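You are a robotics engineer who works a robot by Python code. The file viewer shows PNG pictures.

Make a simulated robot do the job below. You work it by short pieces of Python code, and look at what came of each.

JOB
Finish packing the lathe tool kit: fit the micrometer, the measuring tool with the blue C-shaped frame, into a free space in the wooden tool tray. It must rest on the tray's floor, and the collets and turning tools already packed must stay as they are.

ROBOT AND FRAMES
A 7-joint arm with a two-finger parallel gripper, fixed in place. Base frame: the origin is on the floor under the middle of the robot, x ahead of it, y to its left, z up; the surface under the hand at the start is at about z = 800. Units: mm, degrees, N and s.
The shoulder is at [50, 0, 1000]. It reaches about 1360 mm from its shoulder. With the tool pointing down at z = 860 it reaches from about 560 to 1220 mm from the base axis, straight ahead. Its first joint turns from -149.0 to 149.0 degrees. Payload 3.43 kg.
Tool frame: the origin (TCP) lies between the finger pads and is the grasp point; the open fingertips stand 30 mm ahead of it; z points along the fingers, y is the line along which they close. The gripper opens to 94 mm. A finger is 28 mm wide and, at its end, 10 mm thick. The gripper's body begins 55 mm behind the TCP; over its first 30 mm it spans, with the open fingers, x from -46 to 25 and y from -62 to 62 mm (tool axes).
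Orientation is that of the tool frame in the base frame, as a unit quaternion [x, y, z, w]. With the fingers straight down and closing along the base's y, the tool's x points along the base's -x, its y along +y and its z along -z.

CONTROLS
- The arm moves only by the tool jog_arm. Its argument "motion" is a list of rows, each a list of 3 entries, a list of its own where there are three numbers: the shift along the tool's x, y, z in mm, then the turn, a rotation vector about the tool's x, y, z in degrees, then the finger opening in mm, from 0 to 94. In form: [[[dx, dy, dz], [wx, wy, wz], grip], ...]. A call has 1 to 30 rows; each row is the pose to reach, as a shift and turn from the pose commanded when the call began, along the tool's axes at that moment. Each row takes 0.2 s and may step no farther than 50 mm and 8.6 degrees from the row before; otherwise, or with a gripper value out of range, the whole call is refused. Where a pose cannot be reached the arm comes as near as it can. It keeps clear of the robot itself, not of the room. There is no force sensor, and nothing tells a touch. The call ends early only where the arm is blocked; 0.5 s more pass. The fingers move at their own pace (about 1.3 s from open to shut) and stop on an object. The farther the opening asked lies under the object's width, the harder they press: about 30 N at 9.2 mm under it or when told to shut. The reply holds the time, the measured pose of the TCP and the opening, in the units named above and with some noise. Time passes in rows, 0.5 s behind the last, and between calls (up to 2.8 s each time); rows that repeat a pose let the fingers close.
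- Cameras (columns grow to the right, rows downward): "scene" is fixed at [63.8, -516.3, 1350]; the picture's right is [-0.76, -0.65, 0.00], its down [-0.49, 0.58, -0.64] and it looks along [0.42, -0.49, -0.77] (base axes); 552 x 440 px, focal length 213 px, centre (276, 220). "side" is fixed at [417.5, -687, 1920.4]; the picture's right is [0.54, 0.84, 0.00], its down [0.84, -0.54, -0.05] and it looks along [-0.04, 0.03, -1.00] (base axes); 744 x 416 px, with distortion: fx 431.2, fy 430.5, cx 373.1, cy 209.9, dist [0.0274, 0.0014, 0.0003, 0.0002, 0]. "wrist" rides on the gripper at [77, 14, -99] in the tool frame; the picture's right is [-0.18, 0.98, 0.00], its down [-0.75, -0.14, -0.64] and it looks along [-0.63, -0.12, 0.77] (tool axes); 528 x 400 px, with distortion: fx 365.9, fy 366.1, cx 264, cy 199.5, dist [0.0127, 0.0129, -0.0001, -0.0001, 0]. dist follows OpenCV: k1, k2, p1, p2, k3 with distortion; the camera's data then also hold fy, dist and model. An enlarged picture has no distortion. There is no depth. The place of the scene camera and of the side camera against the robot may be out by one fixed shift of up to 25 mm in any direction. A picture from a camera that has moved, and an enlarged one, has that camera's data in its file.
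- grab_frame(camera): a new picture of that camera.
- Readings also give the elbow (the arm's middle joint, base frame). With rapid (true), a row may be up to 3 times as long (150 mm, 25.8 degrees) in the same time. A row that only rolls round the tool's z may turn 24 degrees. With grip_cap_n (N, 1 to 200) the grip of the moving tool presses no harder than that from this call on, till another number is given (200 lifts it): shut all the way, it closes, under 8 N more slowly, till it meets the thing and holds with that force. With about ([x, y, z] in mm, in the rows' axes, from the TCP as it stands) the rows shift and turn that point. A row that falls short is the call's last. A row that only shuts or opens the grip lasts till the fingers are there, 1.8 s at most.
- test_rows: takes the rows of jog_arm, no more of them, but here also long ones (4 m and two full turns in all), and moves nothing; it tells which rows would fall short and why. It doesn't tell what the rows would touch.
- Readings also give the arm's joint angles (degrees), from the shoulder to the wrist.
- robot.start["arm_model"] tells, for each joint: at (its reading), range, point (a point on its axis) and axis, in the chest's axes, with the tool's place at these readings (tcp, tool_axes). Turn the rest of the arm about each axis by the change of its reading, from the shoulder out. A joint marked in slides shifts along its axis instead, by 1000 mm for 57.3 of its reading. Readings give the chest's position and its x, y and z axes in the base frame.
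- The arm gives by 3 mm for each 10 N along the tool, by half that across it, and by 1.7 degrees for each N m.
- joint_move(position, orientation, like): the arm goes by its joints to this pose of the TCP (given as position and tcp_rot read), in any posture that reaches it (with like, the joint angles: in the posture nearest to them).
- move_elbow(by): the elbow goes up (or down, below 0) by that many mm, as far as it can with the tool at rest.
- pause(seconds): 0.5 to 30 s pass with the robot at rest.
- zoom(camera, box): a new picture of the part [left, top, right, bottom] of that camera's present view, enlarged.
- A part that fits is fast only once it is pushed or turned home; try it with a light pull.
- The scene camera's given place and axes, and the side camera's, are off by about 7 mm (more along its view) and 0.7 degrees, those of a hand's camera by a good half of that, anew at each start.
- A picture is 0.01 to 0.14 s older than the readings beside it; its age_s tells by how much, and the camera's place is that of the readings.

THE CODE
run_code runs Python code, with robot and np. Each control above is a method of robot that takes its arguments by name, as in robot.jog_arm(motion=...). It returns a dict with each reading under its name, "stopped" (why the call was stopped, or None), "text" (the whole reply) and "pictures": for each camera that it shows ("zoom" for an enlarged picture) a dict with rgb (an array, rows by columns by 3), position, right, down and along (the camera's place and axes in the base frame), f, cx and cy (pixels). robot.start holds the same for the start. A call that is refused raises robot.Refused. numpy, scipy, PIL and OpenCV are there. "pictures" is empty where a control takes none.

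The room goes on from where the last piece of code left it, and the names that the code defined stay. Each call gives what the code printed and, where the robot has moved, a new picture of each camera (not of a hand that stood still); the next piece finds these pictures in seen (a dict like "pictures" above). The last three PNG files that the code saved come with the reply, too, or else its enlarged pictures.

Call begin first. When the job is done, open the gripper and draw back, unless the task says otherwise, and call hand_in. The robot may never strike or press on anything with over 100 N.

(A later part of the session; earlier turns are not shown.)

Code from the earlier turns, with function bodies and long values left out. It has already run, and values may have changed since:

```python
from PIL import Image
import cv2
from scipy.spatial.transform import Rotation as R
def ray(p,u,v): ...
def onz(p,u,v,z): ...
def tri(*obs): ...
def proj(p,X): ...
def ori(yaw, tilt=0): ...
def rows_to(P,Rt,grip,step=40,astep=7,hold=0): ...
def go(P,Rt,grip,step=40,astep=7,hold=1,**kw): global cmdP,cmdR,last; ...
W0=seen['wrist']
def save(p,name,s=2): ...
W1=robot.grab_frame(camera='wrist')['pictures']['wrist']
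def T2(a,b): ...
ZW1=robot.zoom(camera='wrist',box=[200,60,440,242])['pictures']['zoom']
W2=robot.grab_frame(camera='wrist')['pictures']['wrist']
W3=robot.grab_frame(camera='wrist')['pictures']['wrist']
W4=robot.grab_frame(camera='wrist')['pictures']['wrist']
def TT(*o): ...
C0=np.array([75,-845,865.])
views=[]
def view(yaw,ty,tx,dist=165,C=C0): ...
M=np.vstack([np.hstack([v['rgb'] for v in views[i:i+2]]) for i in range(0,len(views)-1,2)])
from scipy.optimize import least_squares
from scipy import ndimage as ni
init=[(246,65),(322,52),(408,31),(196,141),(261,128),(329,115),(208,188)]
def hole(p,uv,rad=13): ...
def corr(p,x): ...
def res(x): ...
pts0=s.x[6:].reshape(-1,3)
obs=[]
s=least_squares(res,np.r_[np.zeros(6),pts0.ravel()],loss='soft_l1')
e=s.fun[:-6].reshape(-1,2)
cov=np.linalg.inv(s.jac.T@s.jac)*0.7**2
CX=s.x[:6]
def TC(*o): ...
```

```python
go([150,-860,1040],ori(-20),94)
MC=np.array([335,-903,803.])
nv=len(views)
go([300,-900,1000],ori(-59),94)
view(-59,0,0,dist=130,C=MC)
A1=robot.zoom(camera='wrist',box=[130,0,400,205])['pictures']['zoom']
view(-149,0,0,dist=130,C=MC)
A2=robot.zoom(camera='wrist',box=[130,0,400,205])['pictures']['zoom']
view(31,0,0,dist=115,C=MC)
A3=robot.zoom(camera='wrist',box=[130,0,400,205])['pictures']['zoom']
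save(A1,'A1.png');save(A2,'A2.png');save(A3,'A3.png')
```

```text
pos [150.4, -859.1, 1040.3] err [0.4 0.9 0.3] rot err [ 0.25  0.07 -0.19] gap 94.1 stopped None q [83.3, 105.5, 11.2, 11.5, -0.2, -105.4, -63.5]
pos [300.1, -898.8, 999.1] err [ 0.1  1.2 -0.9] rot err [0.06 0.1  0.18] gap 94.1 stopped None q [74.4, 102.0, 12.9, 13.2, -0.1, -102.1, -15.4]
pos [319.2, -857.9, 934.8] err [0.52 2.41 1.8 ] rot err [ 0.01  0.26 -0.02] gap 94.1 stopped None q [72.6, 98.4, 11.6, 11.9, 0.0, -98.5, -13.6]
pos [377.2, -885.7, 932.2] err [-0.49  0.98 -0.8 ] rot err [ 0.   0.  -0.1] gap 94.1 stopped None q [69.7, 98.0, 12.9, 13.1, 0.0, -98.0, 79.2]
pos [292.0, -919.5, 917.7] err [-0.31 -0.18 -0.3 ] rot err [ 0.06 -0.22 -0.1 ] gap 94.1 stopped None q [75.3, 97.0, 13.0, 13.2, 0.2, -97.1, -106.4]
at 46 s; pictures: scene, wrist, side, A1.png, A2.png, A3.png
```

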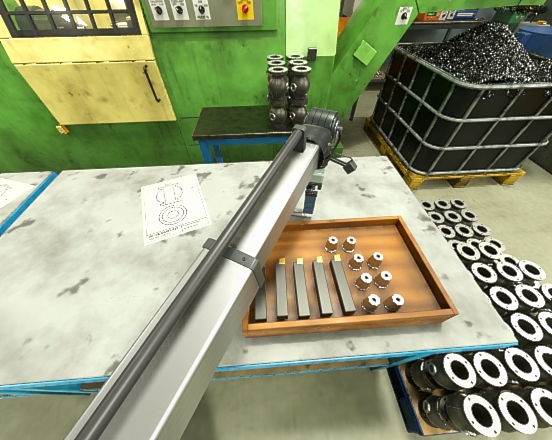

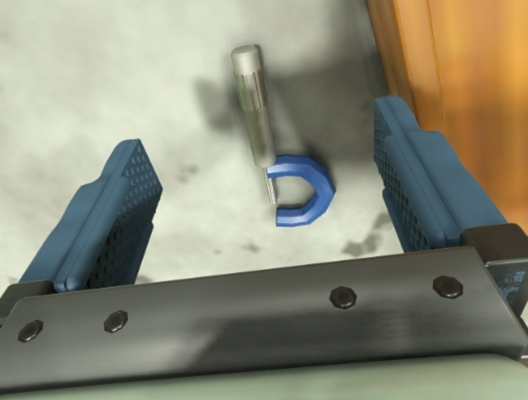

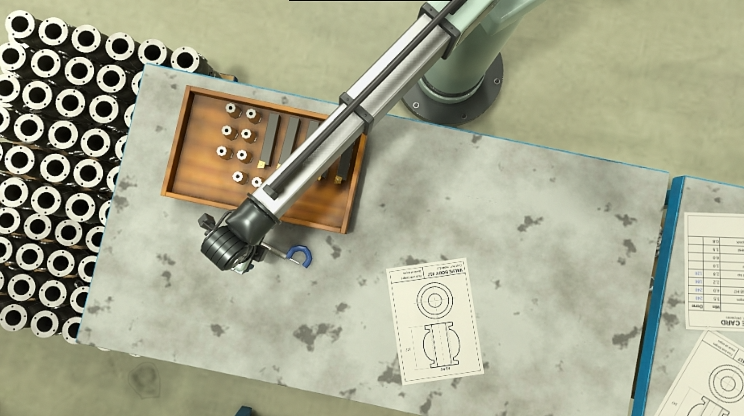

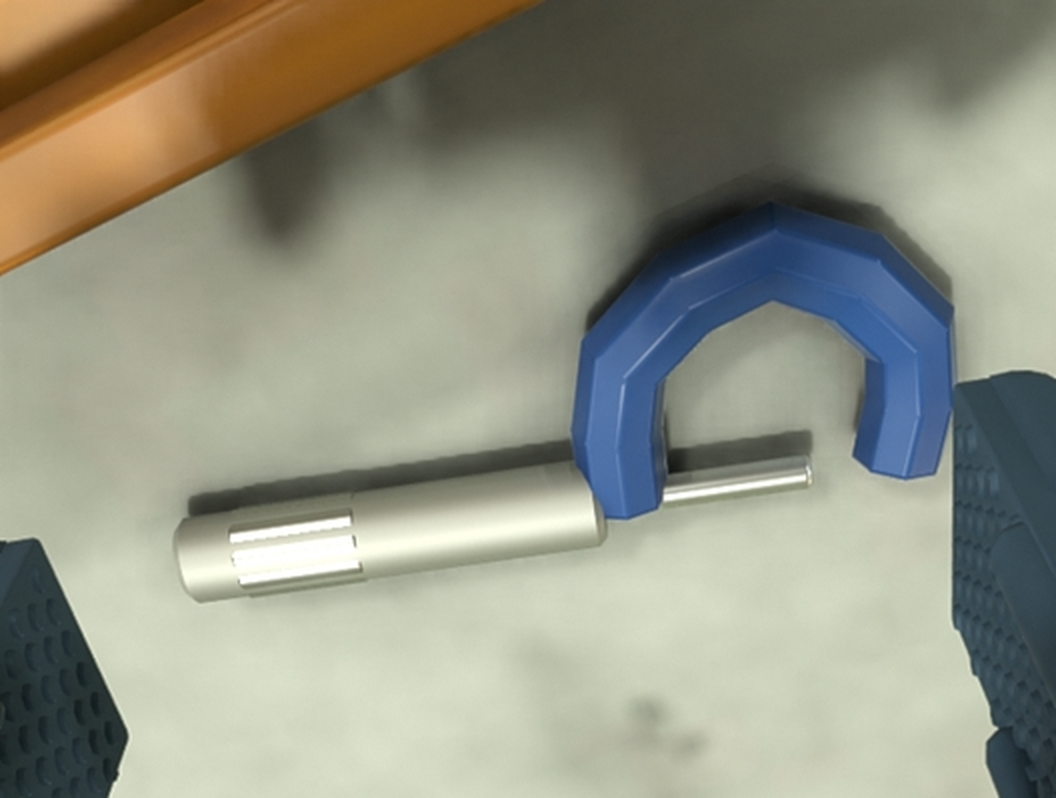

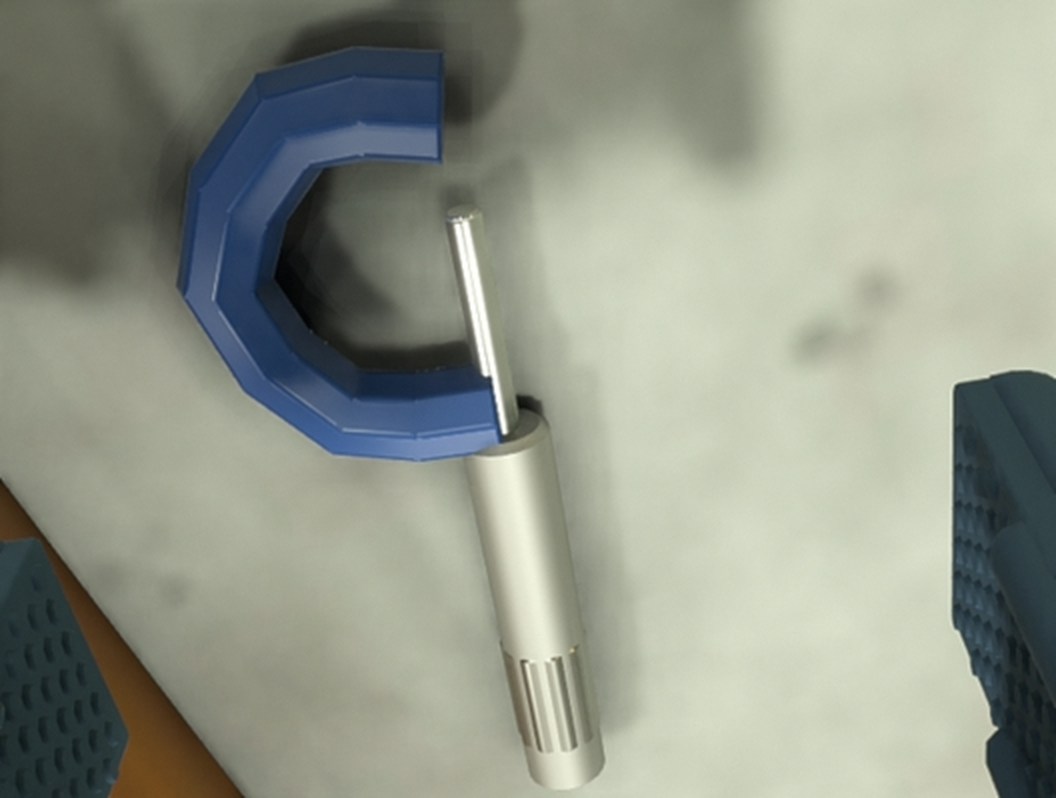

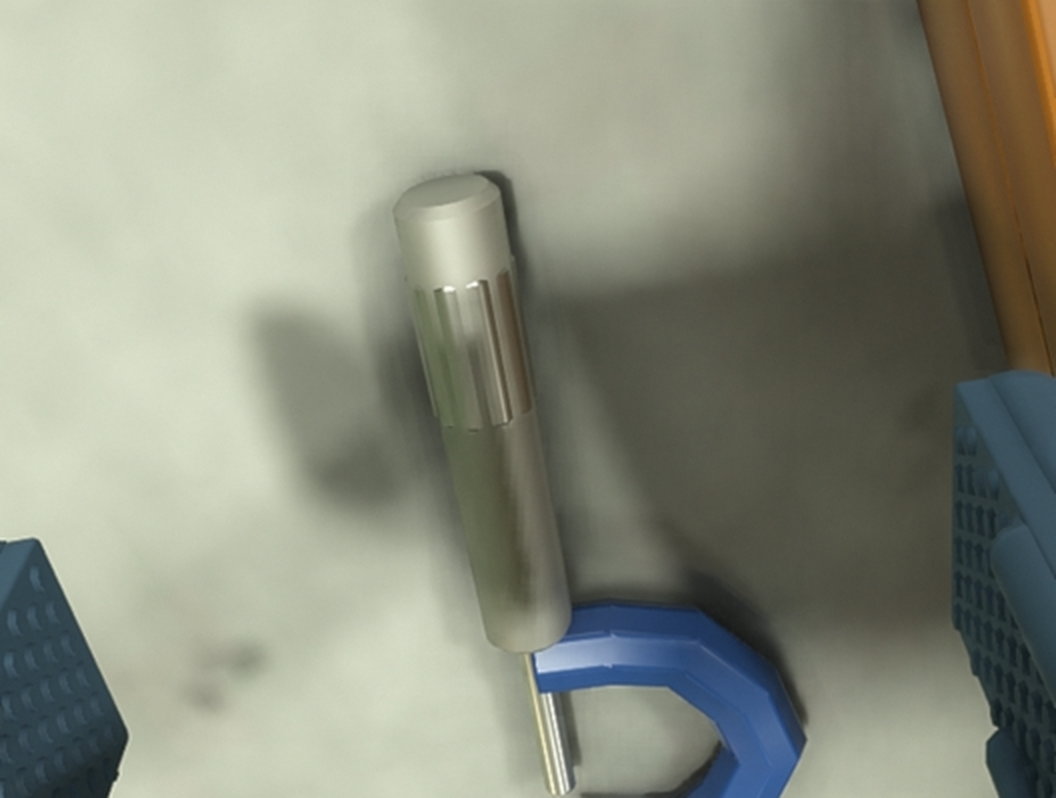

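```python
for name,X in (('corr',CX),('raw',np.zeros(6))):
    def TX(*o): return tri(*[(corr(p,X),u/2,v/2) for p,u,v in o])
    print(name)
    tip=TX((A1,812,471),(A2,461,212),(A3,561,790));print(' tip',tip)
    end=TX((A1,182,561),(A3,447,190),(A2,567,770));print(' end',end)
    be=TX((A1,592,503),(A2,507,431),(A3,529,630));print(' barrel/frame end',be)
    print(' apex',TX((A1,774,204),(A2,178,286),(A3,806,741)))
    print(' spotA',TX((A1,648,713),(A2,812,342),(A3,243,659)))
    print(' spotB',TX((A1,690,742),(A2,877,287),(A3,205,696)))
    d=tip[0]-end[0];print(' yaw',np.degrees(np.arctan2(d[1],d[0])),np.linalg.norm(d))
    if name=='corr': TIP,END,BE=tip[0],end[0],be[0]
a=onz(corr(A3,CX),400/2,250/2,END[2]);b=onz(corr(A3,CX),508/2,232/2,END[2]);print(np.linalg.norm(a-b))
o,d1=ray(A1,450/2,480/2);o,d2=ray(A1,460/2,565/2);print('dia',np.linalg.norm(d1-d2)*np.linalg.norm(o-(END*.35+BE*.65)))
```

```text
corr
 tip (array([ 380.78, -877.21,  808.3 ]), [1.0, 0.4, 0.7])
 end (array([ 282.28, -933.69,  807.68]), [0.5, 0.4, 0.1])
 barrel/frame end (array([ 348.21, -896.38,  807.87]), [0.3, 0.2, 0.4])
 apex (array([ 353.94, -838.76,  808.02]), [1.2, 0.4, 0.9])
 spotA (array([ 378.4 , -941.09,  799.63]), [0.9, 0.7, 0.7])
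 spotB (array([ 390.27, -946.28,  798.45]), [0.9, 0.6, 0.5])
 yaw 29.828498802097698 113.54731848305198
raw
 tip (array([ 379.36, -878.02,  810.76]), [0.4, 2.1, 1.8])
 end (array([ 282.31, -933.34,  810.53]), [0.6, 1.7, 1.9])
 barrel/frame end (array([ 347.23, -896.82,  810.37]), [1.0, 2.0, 1.6])
 apex (array([ 353.1 , -840.16,  810.47]), [0.5, 2.0, 1.6])
 spotA (array([ 376.75, -940.83,  802.43]), [0.6, 2.6, 2.0])
 spotB (array([ 388.41, -945.95,  801.25]), [0.3, 1.8, 1.6])
 yaw 29.687652932572455 111.70744109191781
16.019507279207566
dia 14.944716511057536
at 46 s; pictures: none, as the robot has not moved
```

```python
go([290,-900,990],ori(31),94)
FC=np.array([372,-728,833.])
def view2(yaw,ty,C,off):
    Rt=ori(yaw)*R.from_euler('y',ty,degrees=True)
    P=C-Rt.apply(off); print(P)
    assert P[2]>945
    go(P,Rt,94,hold=3);robot.pause(seconds=0.7)
    return robot.zoom(camera='wrist',box=[130,20,400,225])['pictures']['zoom']
B1=view2(45,0,FC,[-105,-15,130])
B2=view2(-45,0,FC,[-105,-15,130])
B3=view2(0,15,FC,[-20,-10,140])
save(B1,'B1.png');save(B2,'B2.png');save(B3,'B3.png')
```

```text
pos [290.5, -899.9, 988.2] err [ 0.5  0.1 -1.8] rot err [ 0.03 -0.11  0.15] gap 94.1 stopped None q [75.1, 101.4, 12.8, 13.0, 0.2, -101.5, -106.1]
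[ 287.15 -791.64  963.  ]
pos [286.0, -791.8, 963.1] err [-1.15 -0.16  0.1 ] rot err [ 0.09 -0.21  0.08] gap 94.1 stopped None q [73.4, 101.2, 9.7, 9.9, 0.1, -101.1, -118.3]
[ 308.36 -643.15  963.  ]
pos [307.1, -641.4, 963.5] err [-1.26  1.75  0.5 ] rot err [0.15 0.06 0.28] gap 94.1 stopped None q [68.1, 103.3, 5.9, 6.1, -0.1, -103.2, -22.9]
[ 388.92 -718.    973.41]
pos [388.5, -717.4, 972.9] err [-0.42  0.6  -0.51] rot err [-0.11  0.06 -0.01] gap 94.1 stopped None q [61.5, 101.5, 9.5, 9.7, -13.8, -108.5, -65.1]
at 56 s; pictures: scene, wrist, side, B1.png, B2.png, B3.png
```

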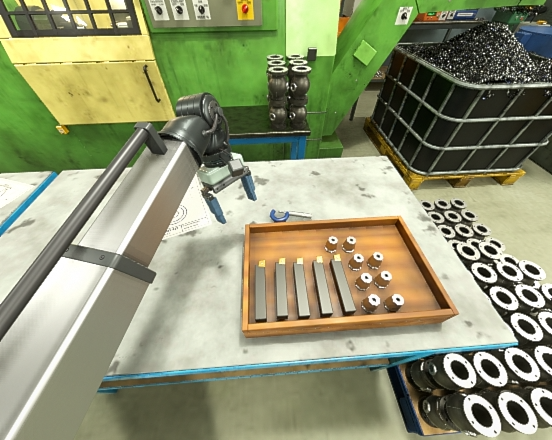

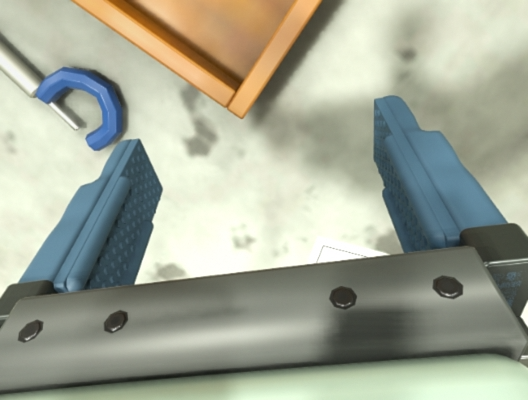

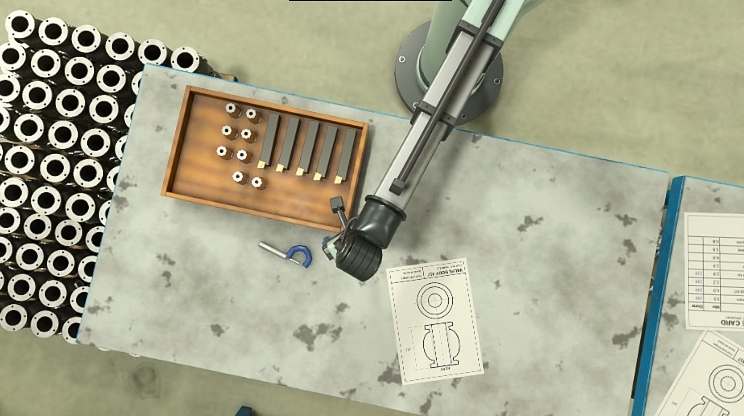

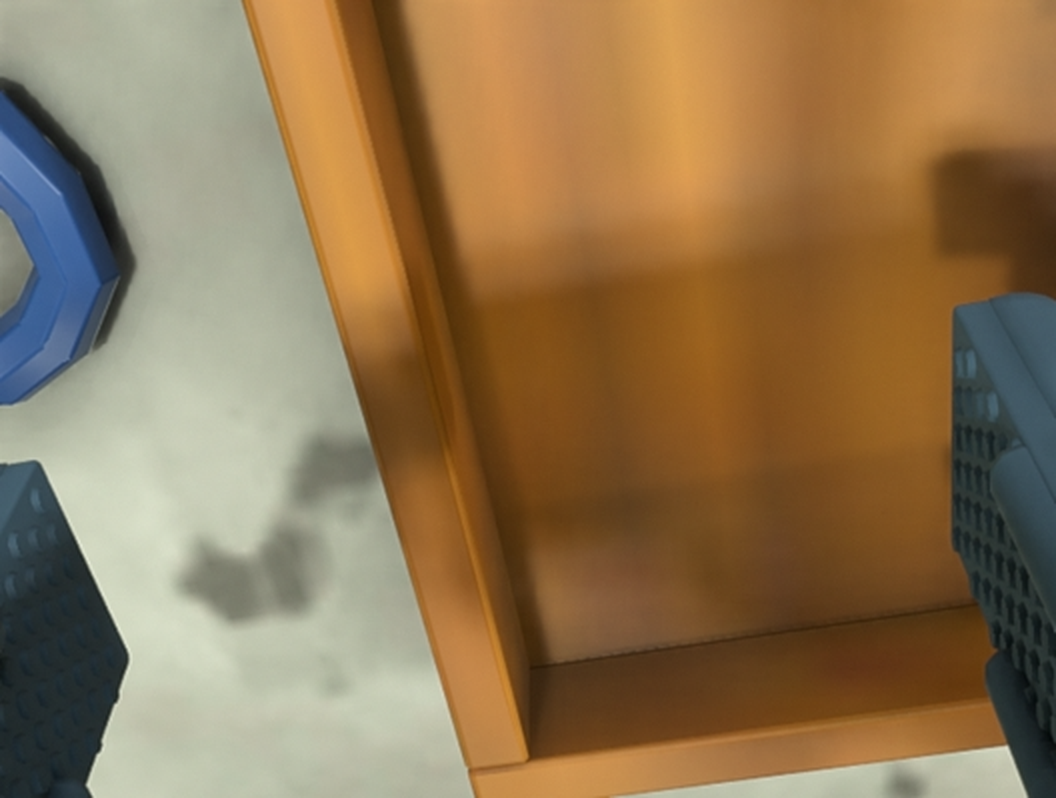

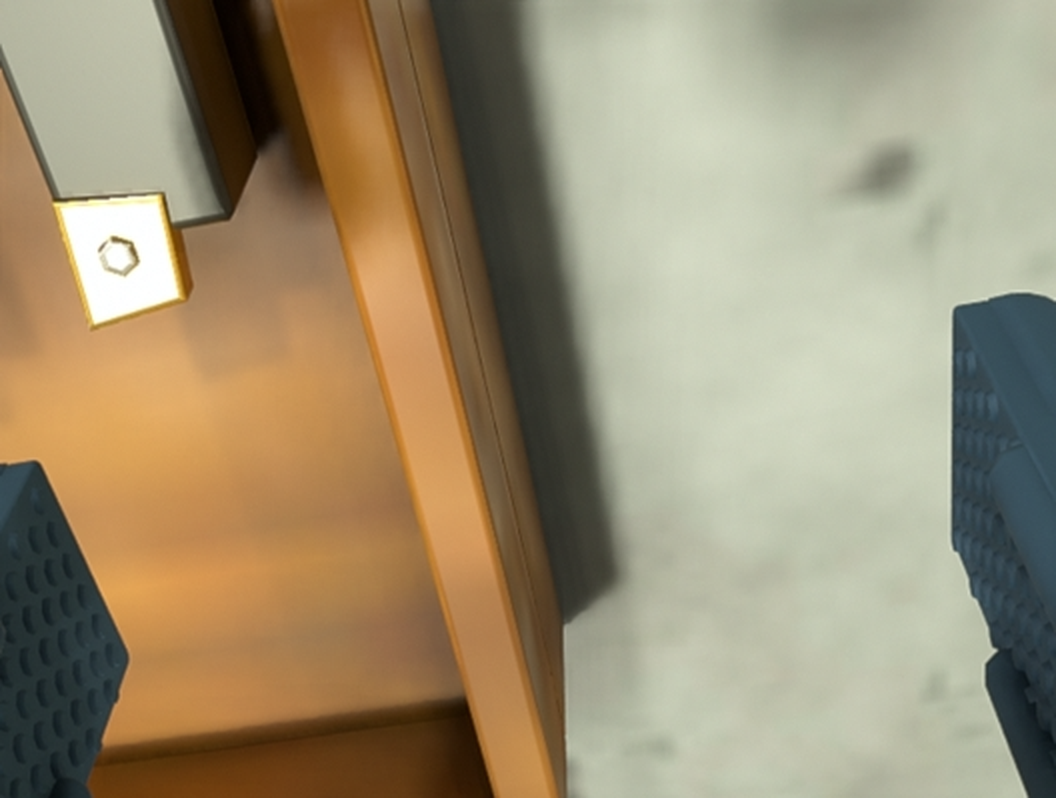

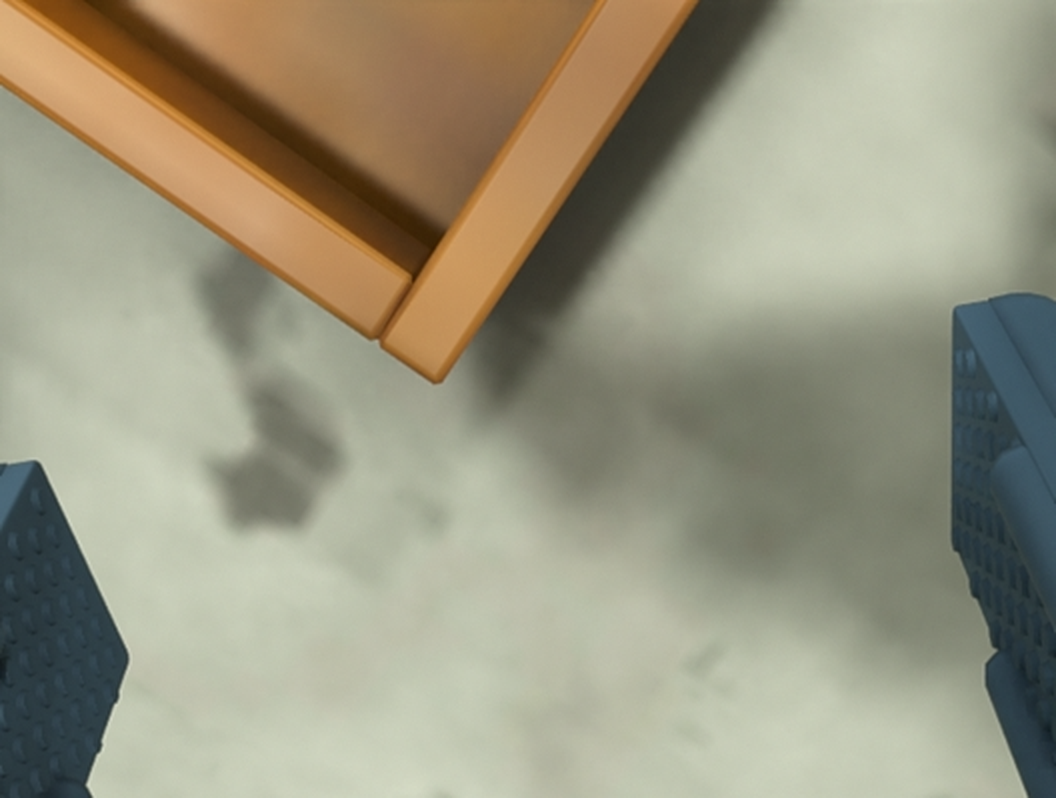

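```python
it=TC((B1,528,760),(B3,412,281),(W3,532,473),(W4,490,434));print('inner top',it)
print('inner top 2 views',TC((B1,528,760),(B3,412,281)))
print('joint outer',TC((B1,469,769),(B3,378,340)))
IT=TC((B1,528,760),(B3,412,281))[0]
c1,c2,c3=[corr(p,CX) for p in (B1,B2,B3)]
a=onz(c1,243/2,0,IT[2]);b=onz(c1,469/2,769/2,IT[2]);d=b-a;print('tray yaw',np.degrees(np.arctan2(d[1],d[0])))
a=onz(c2,273/2,0,IT[2]);b=onz(c2,494/2,790/2,IT[2]);d=b-a;print('tray yaw',np.degrees(np.arctan2(d[1],d[0]))+90)
TY=np.degrees(np.arctan2(d[1],d[0]))+90
U=np.array([np.cos(np.radians(TY)),np.sin(np.radians(TY)),0]);V=np.array([-U[1],U[0],0])
def tc(X): return np.array([(X-IT)@U,(X-IT)@V,X[2]])
for z in (826,830,834,838):
    print(z,'B1 corner',tc(onz(c1,531/2,668/2,z)),'B1 edge',tc(onz(c1,970/2,605/2,z)),'B2 edge',tc(onz(c2,100/2,763/2,z)),tc(onz(c2,468/2,714/2,z)))
print('tool5 foot vs top', tc(onz(c2,257/2,152/2,832)), tc(onz(c2,230/2,217/2,857)))
for X in s.x[6:].reshape(-1,3): print('collet',tc(X))
for uv in [(727,66),(731,113),(727,193),(733,232),(724,292),(730,378),(735,408)]: print('insert',tc(onz(corr(W3,CX),uv[0]/2,uv[1]/2,862)))
print('insert5 tip',tc(onz(c2,91/2,329/2,862)))
```

```text
inner top (array([ 366.64, -735.14,  867.37]), [1.0, 1.0, 0.8, 1.5])
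inner top 2 views (array([ 367.05, -735.75,  868.45]), [0.1, 0.1])
joint outer (array([ 375.11, -743.14,  868.04]), [0.3, 0.3])
tray yaw 45.13978082974999
tray yaw 45.148801950582055
826 B1 corner [ 12.08  -1.48 826.  ] B1 edge [ 12.77  90.2  826.  ] B2 edge [-93.93  -9.06 826.  ] [ -9.27 -10.34 826.  ]
830 B1 corner [  8.93  -0.9  830.  ] B1 edge [  9.61  89.24 830.  ] B2 edge [-91.67  -5.8  830.  ] [ -8.43  -7.06 830.  ]
834 B1 corner [  5.79  -0.32 834.  ] B1 edge [  6.46  88.28 834.  ] B2 edge [-89.41  -2.53 834.  ] [ -7.58  -3.77 834.  ]
838 B1 corner [  2.65   0.26 838.  ] B1 edge [  3.3   87.31 838.  ] B2 edge [-87.15   0.73 838.  ] [ -6.74  -0.49 838.  ]
tool5 foot vs top [-16.26 116.65 832.  ] [-16.91 115.74 857.  ]
collet [-322.34  126.27  878.73]
collet [-321.48  177.65  878.61]
collet [-326.74  230.9   887.34]
collet [-271.19   74.03  878.79]
collet [-272.82  127.32  878.81]
collet [-273.9   179.64  878.73]
collet [-222.83   69.16  877.5 ]
insert [-186.07  105.95  862.  ]
insert [-169.12  107.27  862.  ]
insert [-137.62  105.48  862.  ]
insert [-119.88  107.74  862.  ]
insert [-91.33 103.66 862.  ]
insert [-42.09 105.78 862.  ]
insert [-22.38 108.03 862.  ]
insert5 tip [-41.75 104.82 862.  ]
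at 56 s; pictures: none, as the robot has not moved
```

```python
YAW=29.8
ax=np.array([np.cos(np.radians(YAW)),np.sin(np.radians(YAW)),0]); lat=np.array([-ax[1],ax[0],0])
G=BE-ax*22.5; G[2]=0; print(G)
go(G+[0,0,975],ori(YAW),44,hold=2)
go(G+[0,0,895],ori(YAW),44,step=25,hold=2)
go(G+[0,0,856],ori(YAW),44,step=12,hold=3)
H1=robot.zoom(camera='wrist',box=[100,20,430,270])['pictures']['zoom']
def mark(p,pts,name,s=2):
    im=cv2.resize(p['rgb'],None,fx=s,fy=s,interpolation=cv2.INTER_CUBIC)
    q=corr(p,CX)
    for X in pts:
        u,v=proj(q,X); cv2.circle(im,(int(u*s),int(v*s)),4,(255,0,0),-1)
    Image.fromarray(im).save(name)
P=np.array(last['position']);Rt=R.from_quat(last['tcp_rot'])
mark(H1,[END,BE,TIP]+[P+Rt.apply([x,y,30]) for x in(-14,14) for y in (-22,22)],'H1.png')
```

```text
[ 328.68 -907.56    0.  ]
pos [328.5, -908.1, 973.3] err [-0.18 -0.54 -1.7 ] rot err [-0.08 -0.14 -0.22] gap 43.7 stopped None q [73.0, 100.4, 13.2, 13.4, 0.2, -100.5, -102.9]
pos [327.2, -906.2, 893.1] err [-1.48  1.36 -1.9 ] rot err [-0.19 -0.17 -0.11] gap 43.7 stopped None q [73.0, 95.7, 12.9, 13.1, 0.1, -95.8, -102.9]
pos [328.5, -907.2, 855.0] err [-0.18  0.36 -1.  ] rot err [-0.19 -0.17 -0.11] gap 43.7 stopped None q [73.0, 93.4, 12.8, 13.0, 0.1, -93.5, -102.9]
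at 60 s; pictures: scene, wrist, side, H1.png
```

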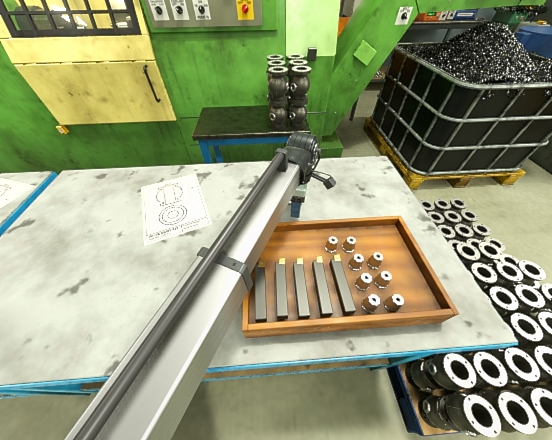

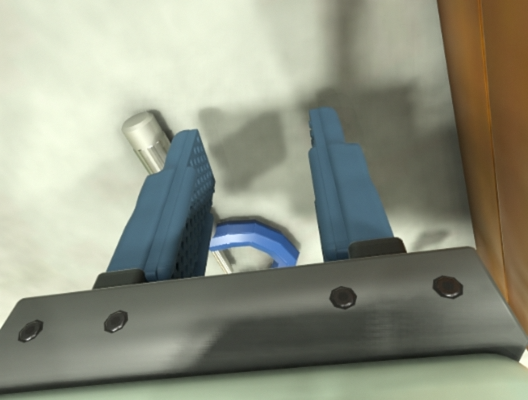

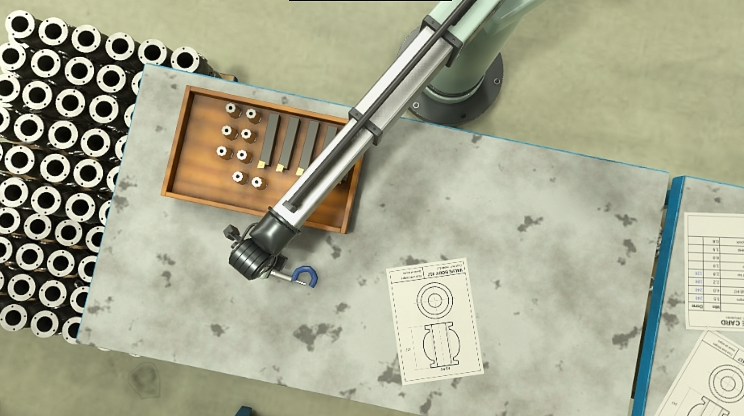

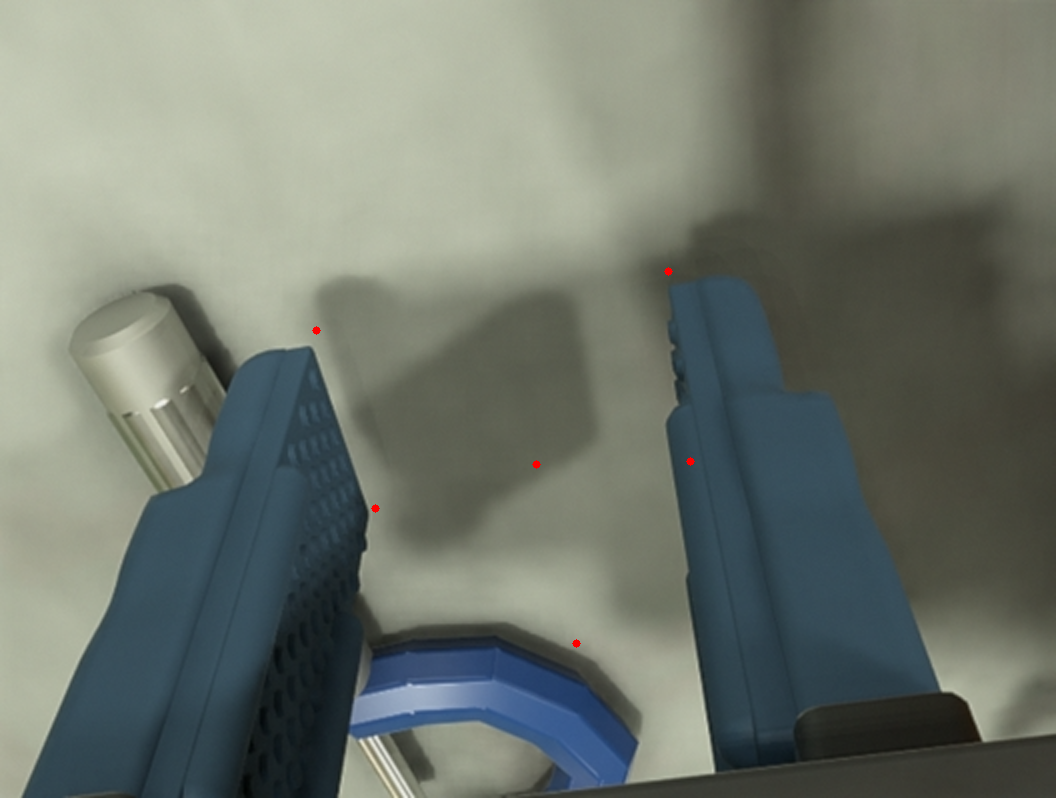

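```python
go(G+[0,0,930],ori(YAW),44,step=20,hold=1)
go(G+[0,0,960],ori(YAW),94,step=20,hold=4)
S1=robot.zoom(camera='side',box=[150,70,390,310])['pictures']['zoom']
N1=robot.grab_frame(camera='wrist')['pictures']['wrist']
save(S1,'S1.png',1);save(N1,'N1.png')
```

```text
pos [328.4, -906.0, 929.9] err [-0.28  1.56 -0.1 ] rot err [-0.19 -0.17 -0.11] gap 43.7 stopped None q [73.0, 97.8, 13.0, 13.2, 0.1, -97.9, -102.8]
pos [328.2, -906.9, 961.1] err [-0.48  0.66  1.1 ] rot err [-0.22 -0.06 -0.11] gap 93.6 stopped None q [73.0, 99.6, 13.2, 13.3, 0.1, -99.7, -102.8]
at 63 s; pictures: scene, wrist, side, S1.png, N1.png
```

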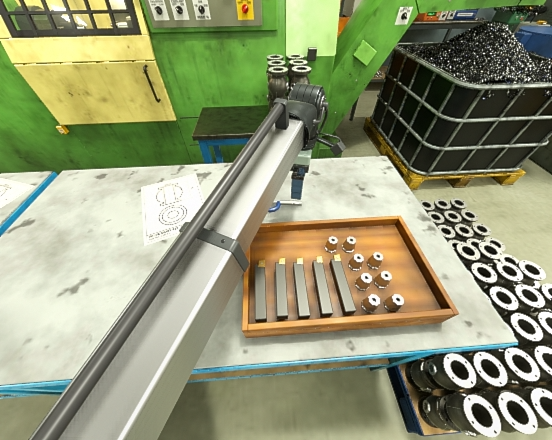

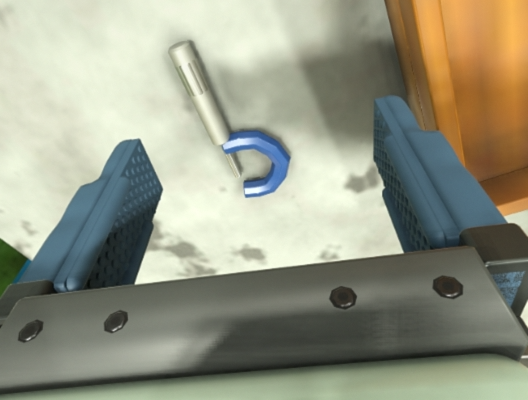

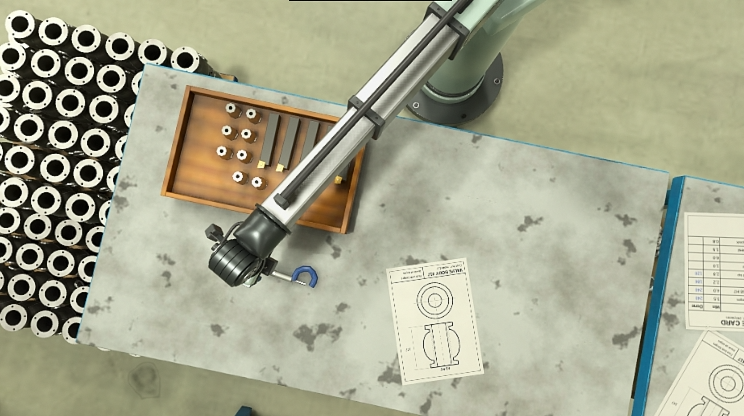

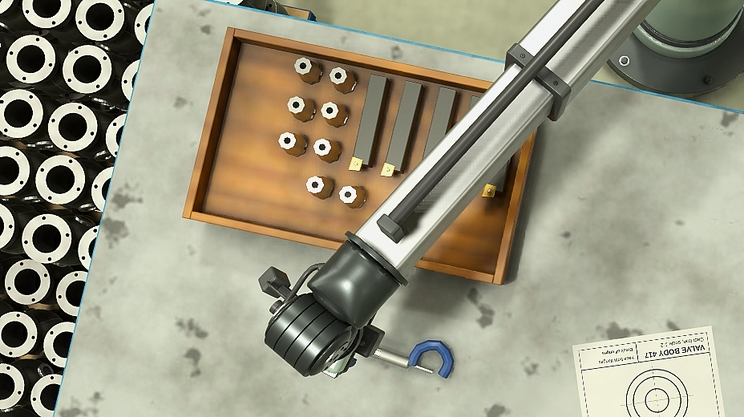

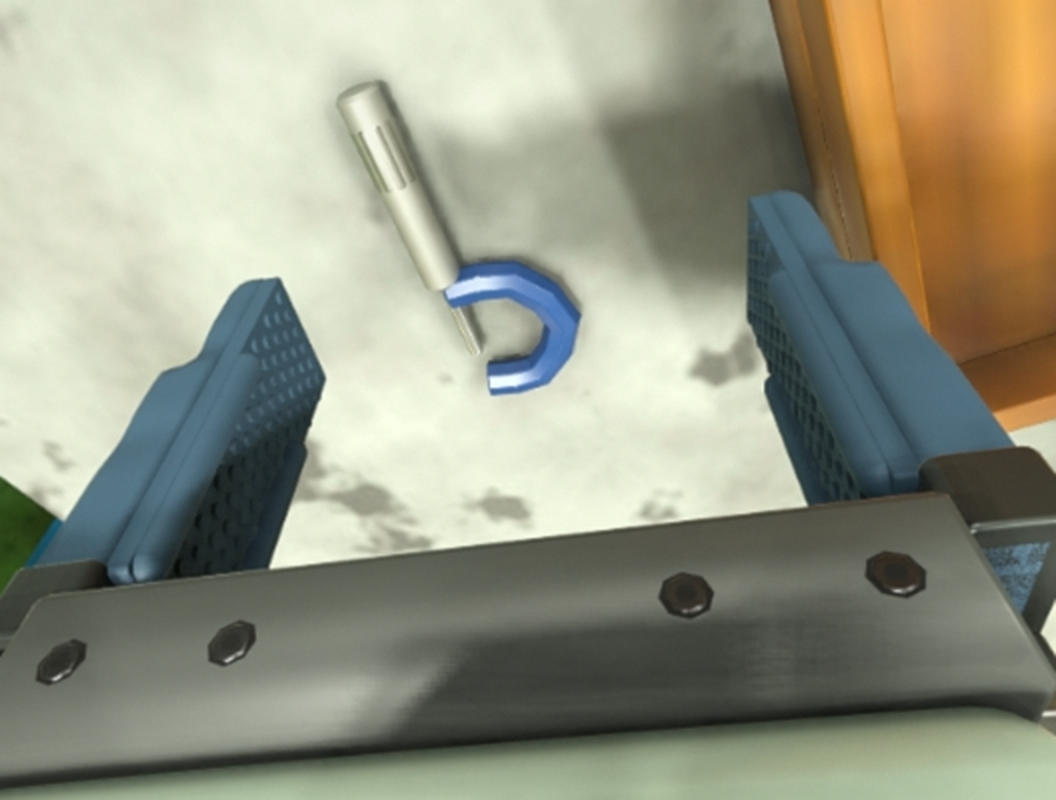

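```python
q=corr(N1,CX)
END=onz(q,359/2,92/2,807.8);TIP=onz(q,478/2,351/2,807.8)
d=TIP-END;YAW=np.degrees(np.arctan2(d[1],d[0]));print(END,TIP,YAW,np.linalg.norm(d))
ax=d/np.linalg.norm(d);lat=np.array([-ax[1],ax[0],0])
BE=END+ax*75.7
view(YAW,0,0,dist=115,C=BE-[0,0,5])
N2=robot.zoom(camera='wrist',box=[130,20,400,225])['pictures']['zoom']
mark(N2,[END,BE,TIP],'N2.png')
```

```text
[ 344.48 -958.1   807.8 ] [ 433.5  -889.75  807.8 ] 37.515905326742875 112.23748446947347
pos [362.5, -933.9, 918.9] err [-1.46 -0.84  1.1 ] rot err [-0.22 -0.07  0.32] gap 93.6 stopped None q [71.5, 96.9, 14.0, 14.2, 0.1, -97.0, -108.7]
at 65 s; pictures: scene, wrist, side, N2.png
```

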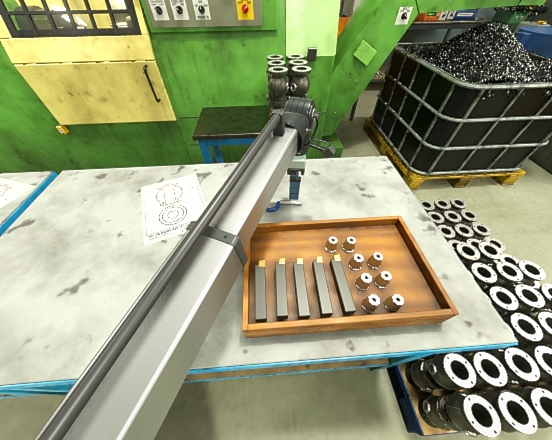

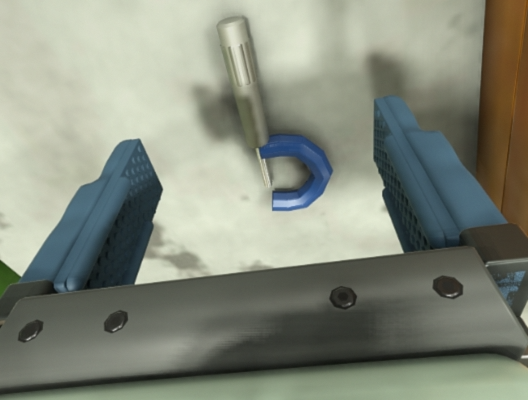

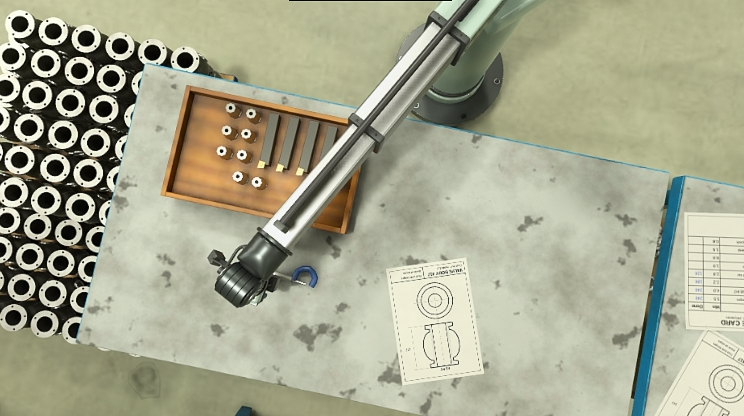

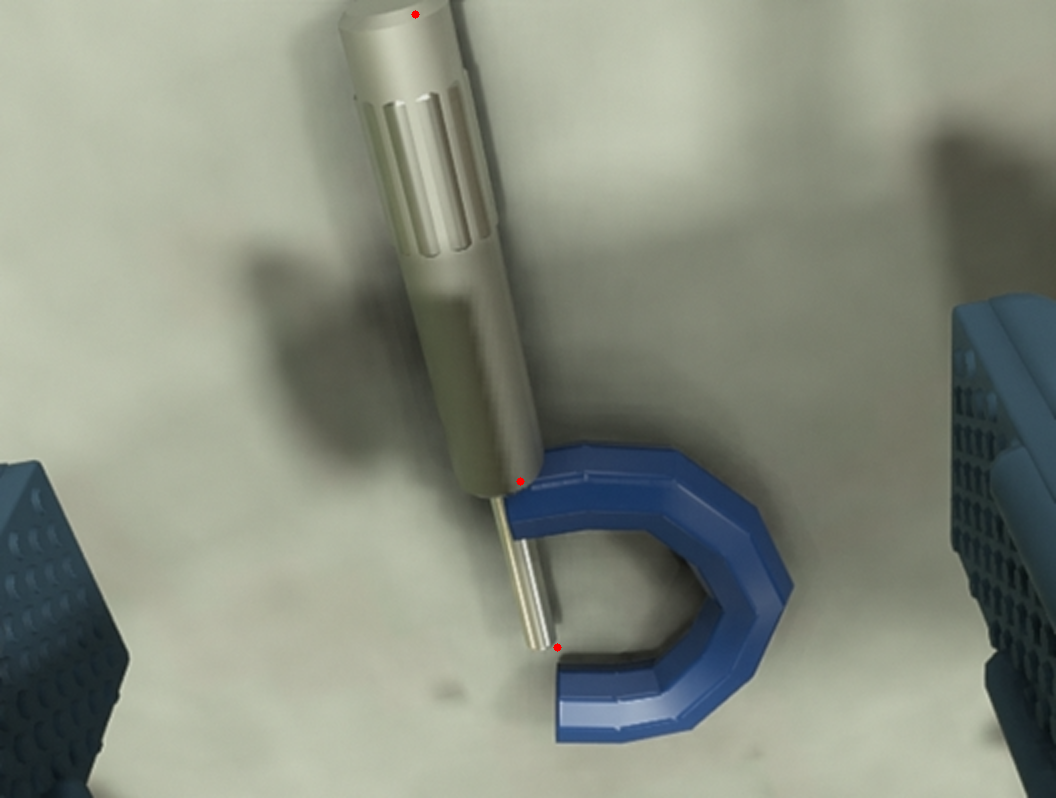

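```python
q=corr(N2,CX)
E2=onz(q,394/2,2/2,807.8);T2_=onz(q,540/2,644/2,807.8);B2_=onz(q,499/2,472/2,807.8)
print(E2,T2_,B2_)
END=(END+2*E2)/3;TIP=(TIP+2*T2_)/3
d=TIP-END;YAW=np.degrees(np.arctan2(d[1],d[0]));ax=d/np.linalg.norm(d);lat=np.array([-ax[1],ax[0],0]);BE=END+ax*75.7
G=BE-ax*22.5;G[2]=0;print(YAW,G,BE)
go(G+[0,0,900],ori(YAW),50,step=15,hold=4)
go(G+[0,0,858],ori(YAW),50,step=10,hold=3)
H2=robot.zoom(camera='wrist',box=[100,20,430,270])['pictures']['zoom']
P=np.array(last['position']);Rt=R.from_quat(last['tcp_rot'])
mark(H2,[END,BE,TIP]+[P+Rt.apply([x,y,30]) for x in(-14,14) for y in (-25,25)],'H2.png')
```

```text
[ 344.4  -961.43  807.8 ] [ 434.17 -893.02  807.8 ] [ 404.44 -916.07  807.8 ]
37.37816393192098 [ 386.7  -928.02    0.  ] [ 404.58 -914.36  807.8 ]
pos [386.3, -927.7, 900.7] err [-0.4   0.32  0.7 ] rot err [-0.22 -0.07  0.04] gap 50.5 stopped None q [70.1, 95.9, 14.0, 14.2, 0.1, -96.0, -107.4]
pos [387.5, -928.2, 858.3] err [ 0.8  -0.18  0.3 ] rot err [-0.22 -0.07  0.04] gap 50.5 stopped None q [70.1, 93.4, 13.9, 14.1, 0.1, -93.5, -107.4]
at 68 s; pictures: scene, wrist, side, H2.png
```

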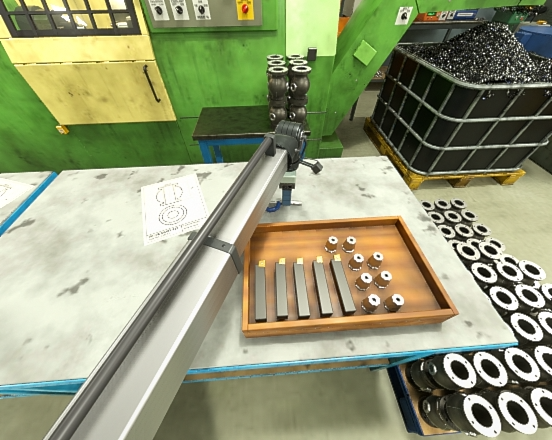

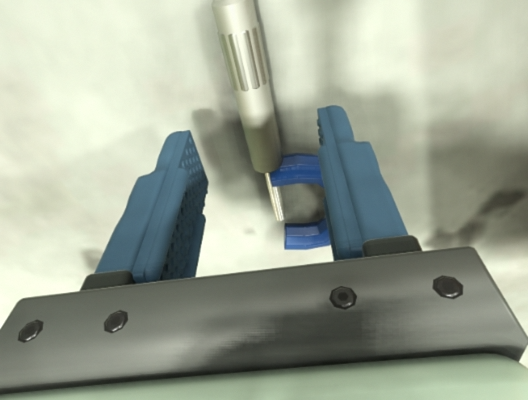

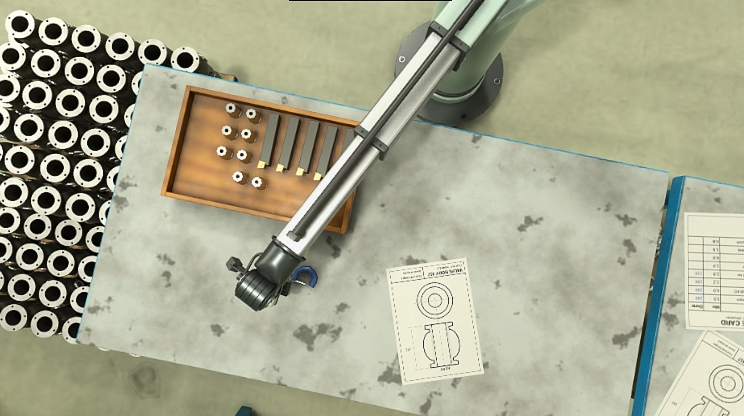

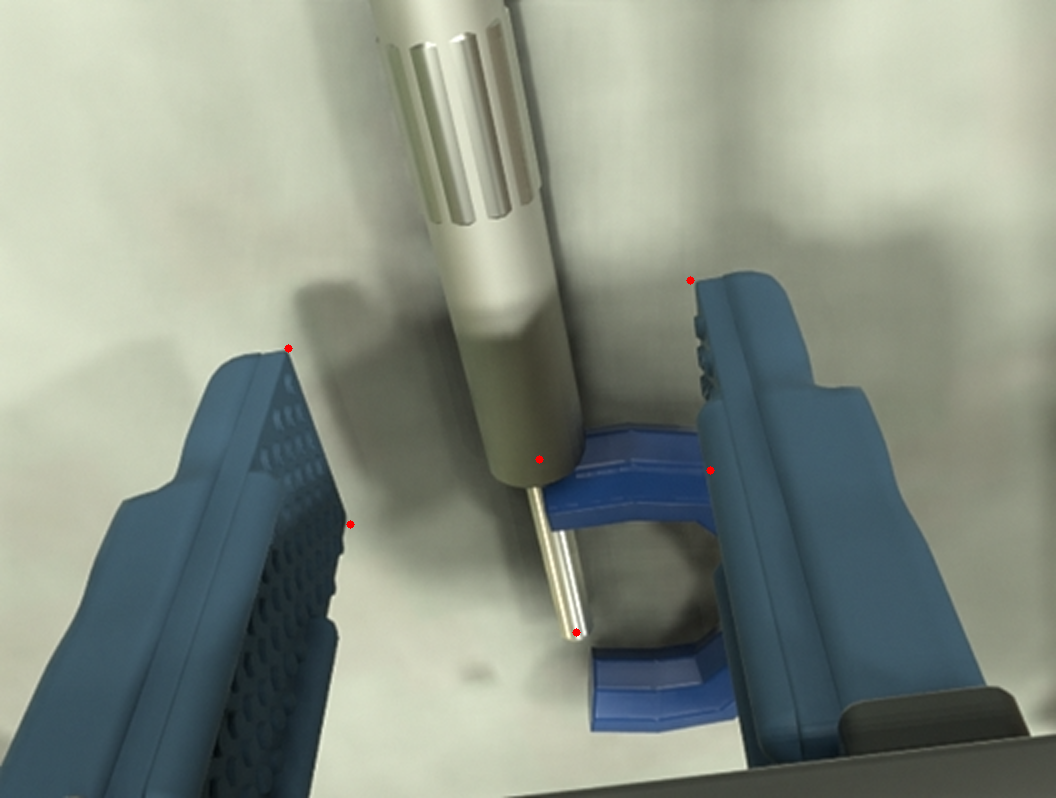

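```python
go(G+[0,0,832.5],ori(YAW),50,step=5,hold=3)
H3=robot.zoom(camera='wrist',box=[100,20,430,270])['pictures']['zoom']
P=np.array(last['position']);Rt=R.from_quat(last['tcp_rot'])
mark(H3,[END,BE,TIP]+[P+Rt.apply([x,y,30]) for x in(-14,14) for y in (-25,25)],'H3.png')
```

```text
pos [387.4, -927.5, 832.8] err [0.7  0.52 0.3 ] rot err [-0.22 -0.07  0.04] gap 50.5 stopped None q [70.1, 91.9, 13.9, 14.1, 0.1, -92.1, -107.4]
at 70 s; pictures: scene, wrist, side, H3.png
```

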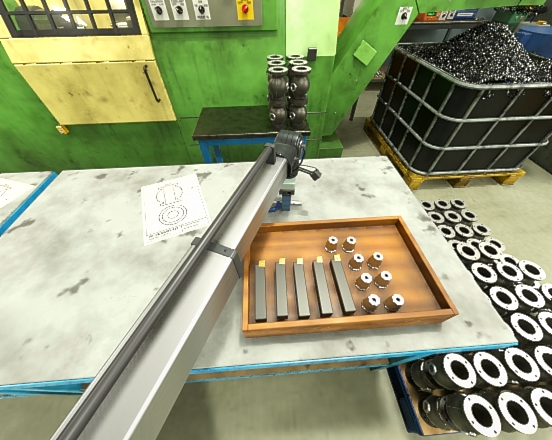

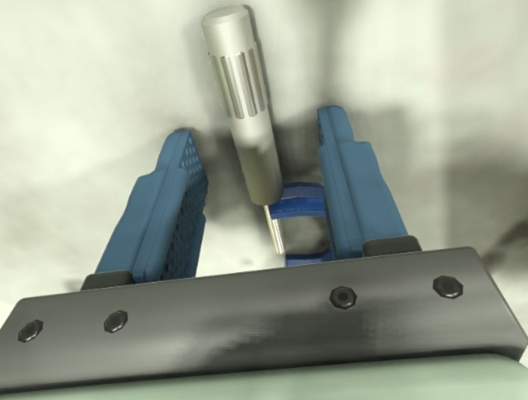

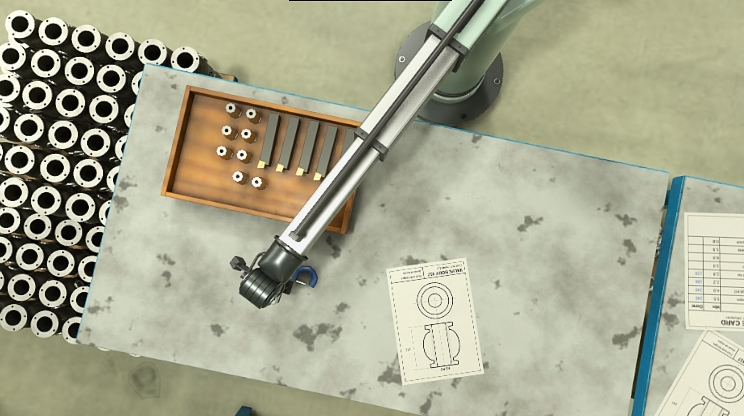

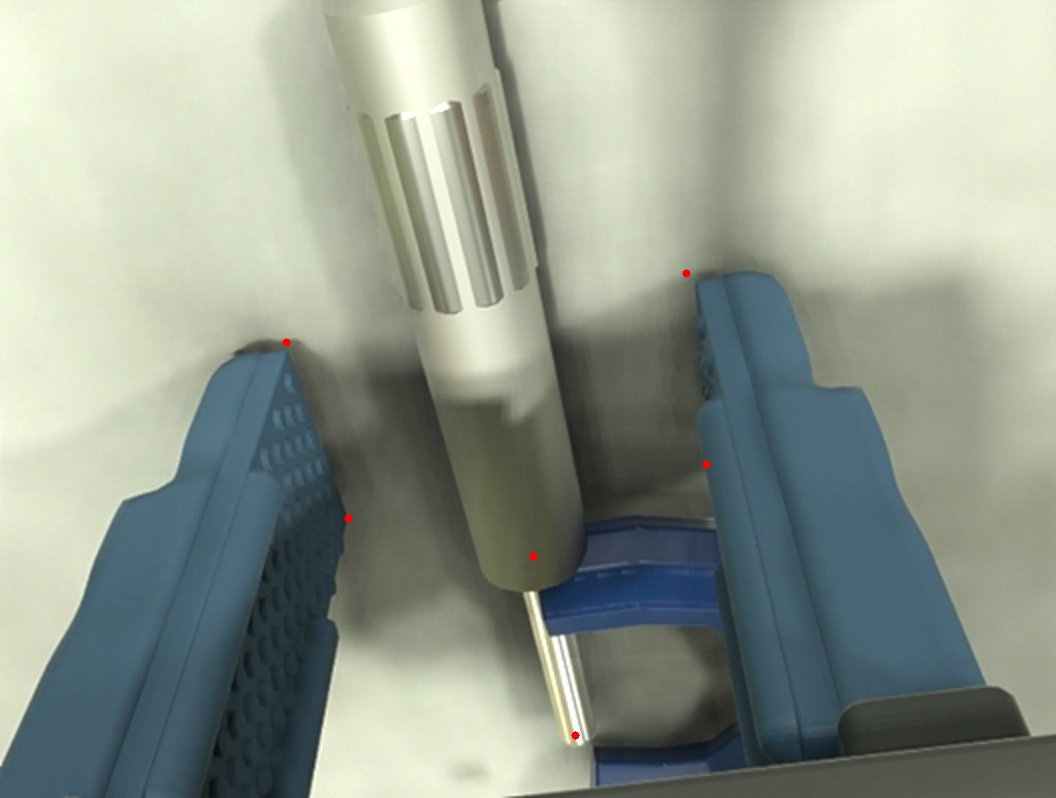

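```python
z0=[0,0,0]
r=robot.jog_arm(motion=[[z0,z0,g] for g in (40,32,26,21,17,13,8,0,0,0)]);print(r['position'],r['finger_gap'])
GP=np.array(r['position'])
H4=robot.grab_frame(camera='wrist')['pictures']['wrist']
go(G+[0,0,858],ori(YAW),0,step=6,hold=3)
H5=robot.grab_frame(camera='wrist')['pictures']['wrist']
Image.fromarray(np.hstack([H4['rgb'],H5['rgb']])).save('H45.png')
SC=robot.zoom(camera='scene',box=[250,165,330,229])['pictures']['zoom'];save(SC,'SC.png',1)
```

```text
[386.4, -928.5, 833.4] 14.2
pos [385.7, -928.6, 856.5] err [-1.   -0.58 -1.5 ] rot err [-0.11 -0.04  0.04] gap 14.2 stopped None q [70.1, 93.4, 13.9, 14.1, -0.1, -93.4, -107.3]
at 75 s; pictures: scene, wrist, side, H45.png, SC.png
```

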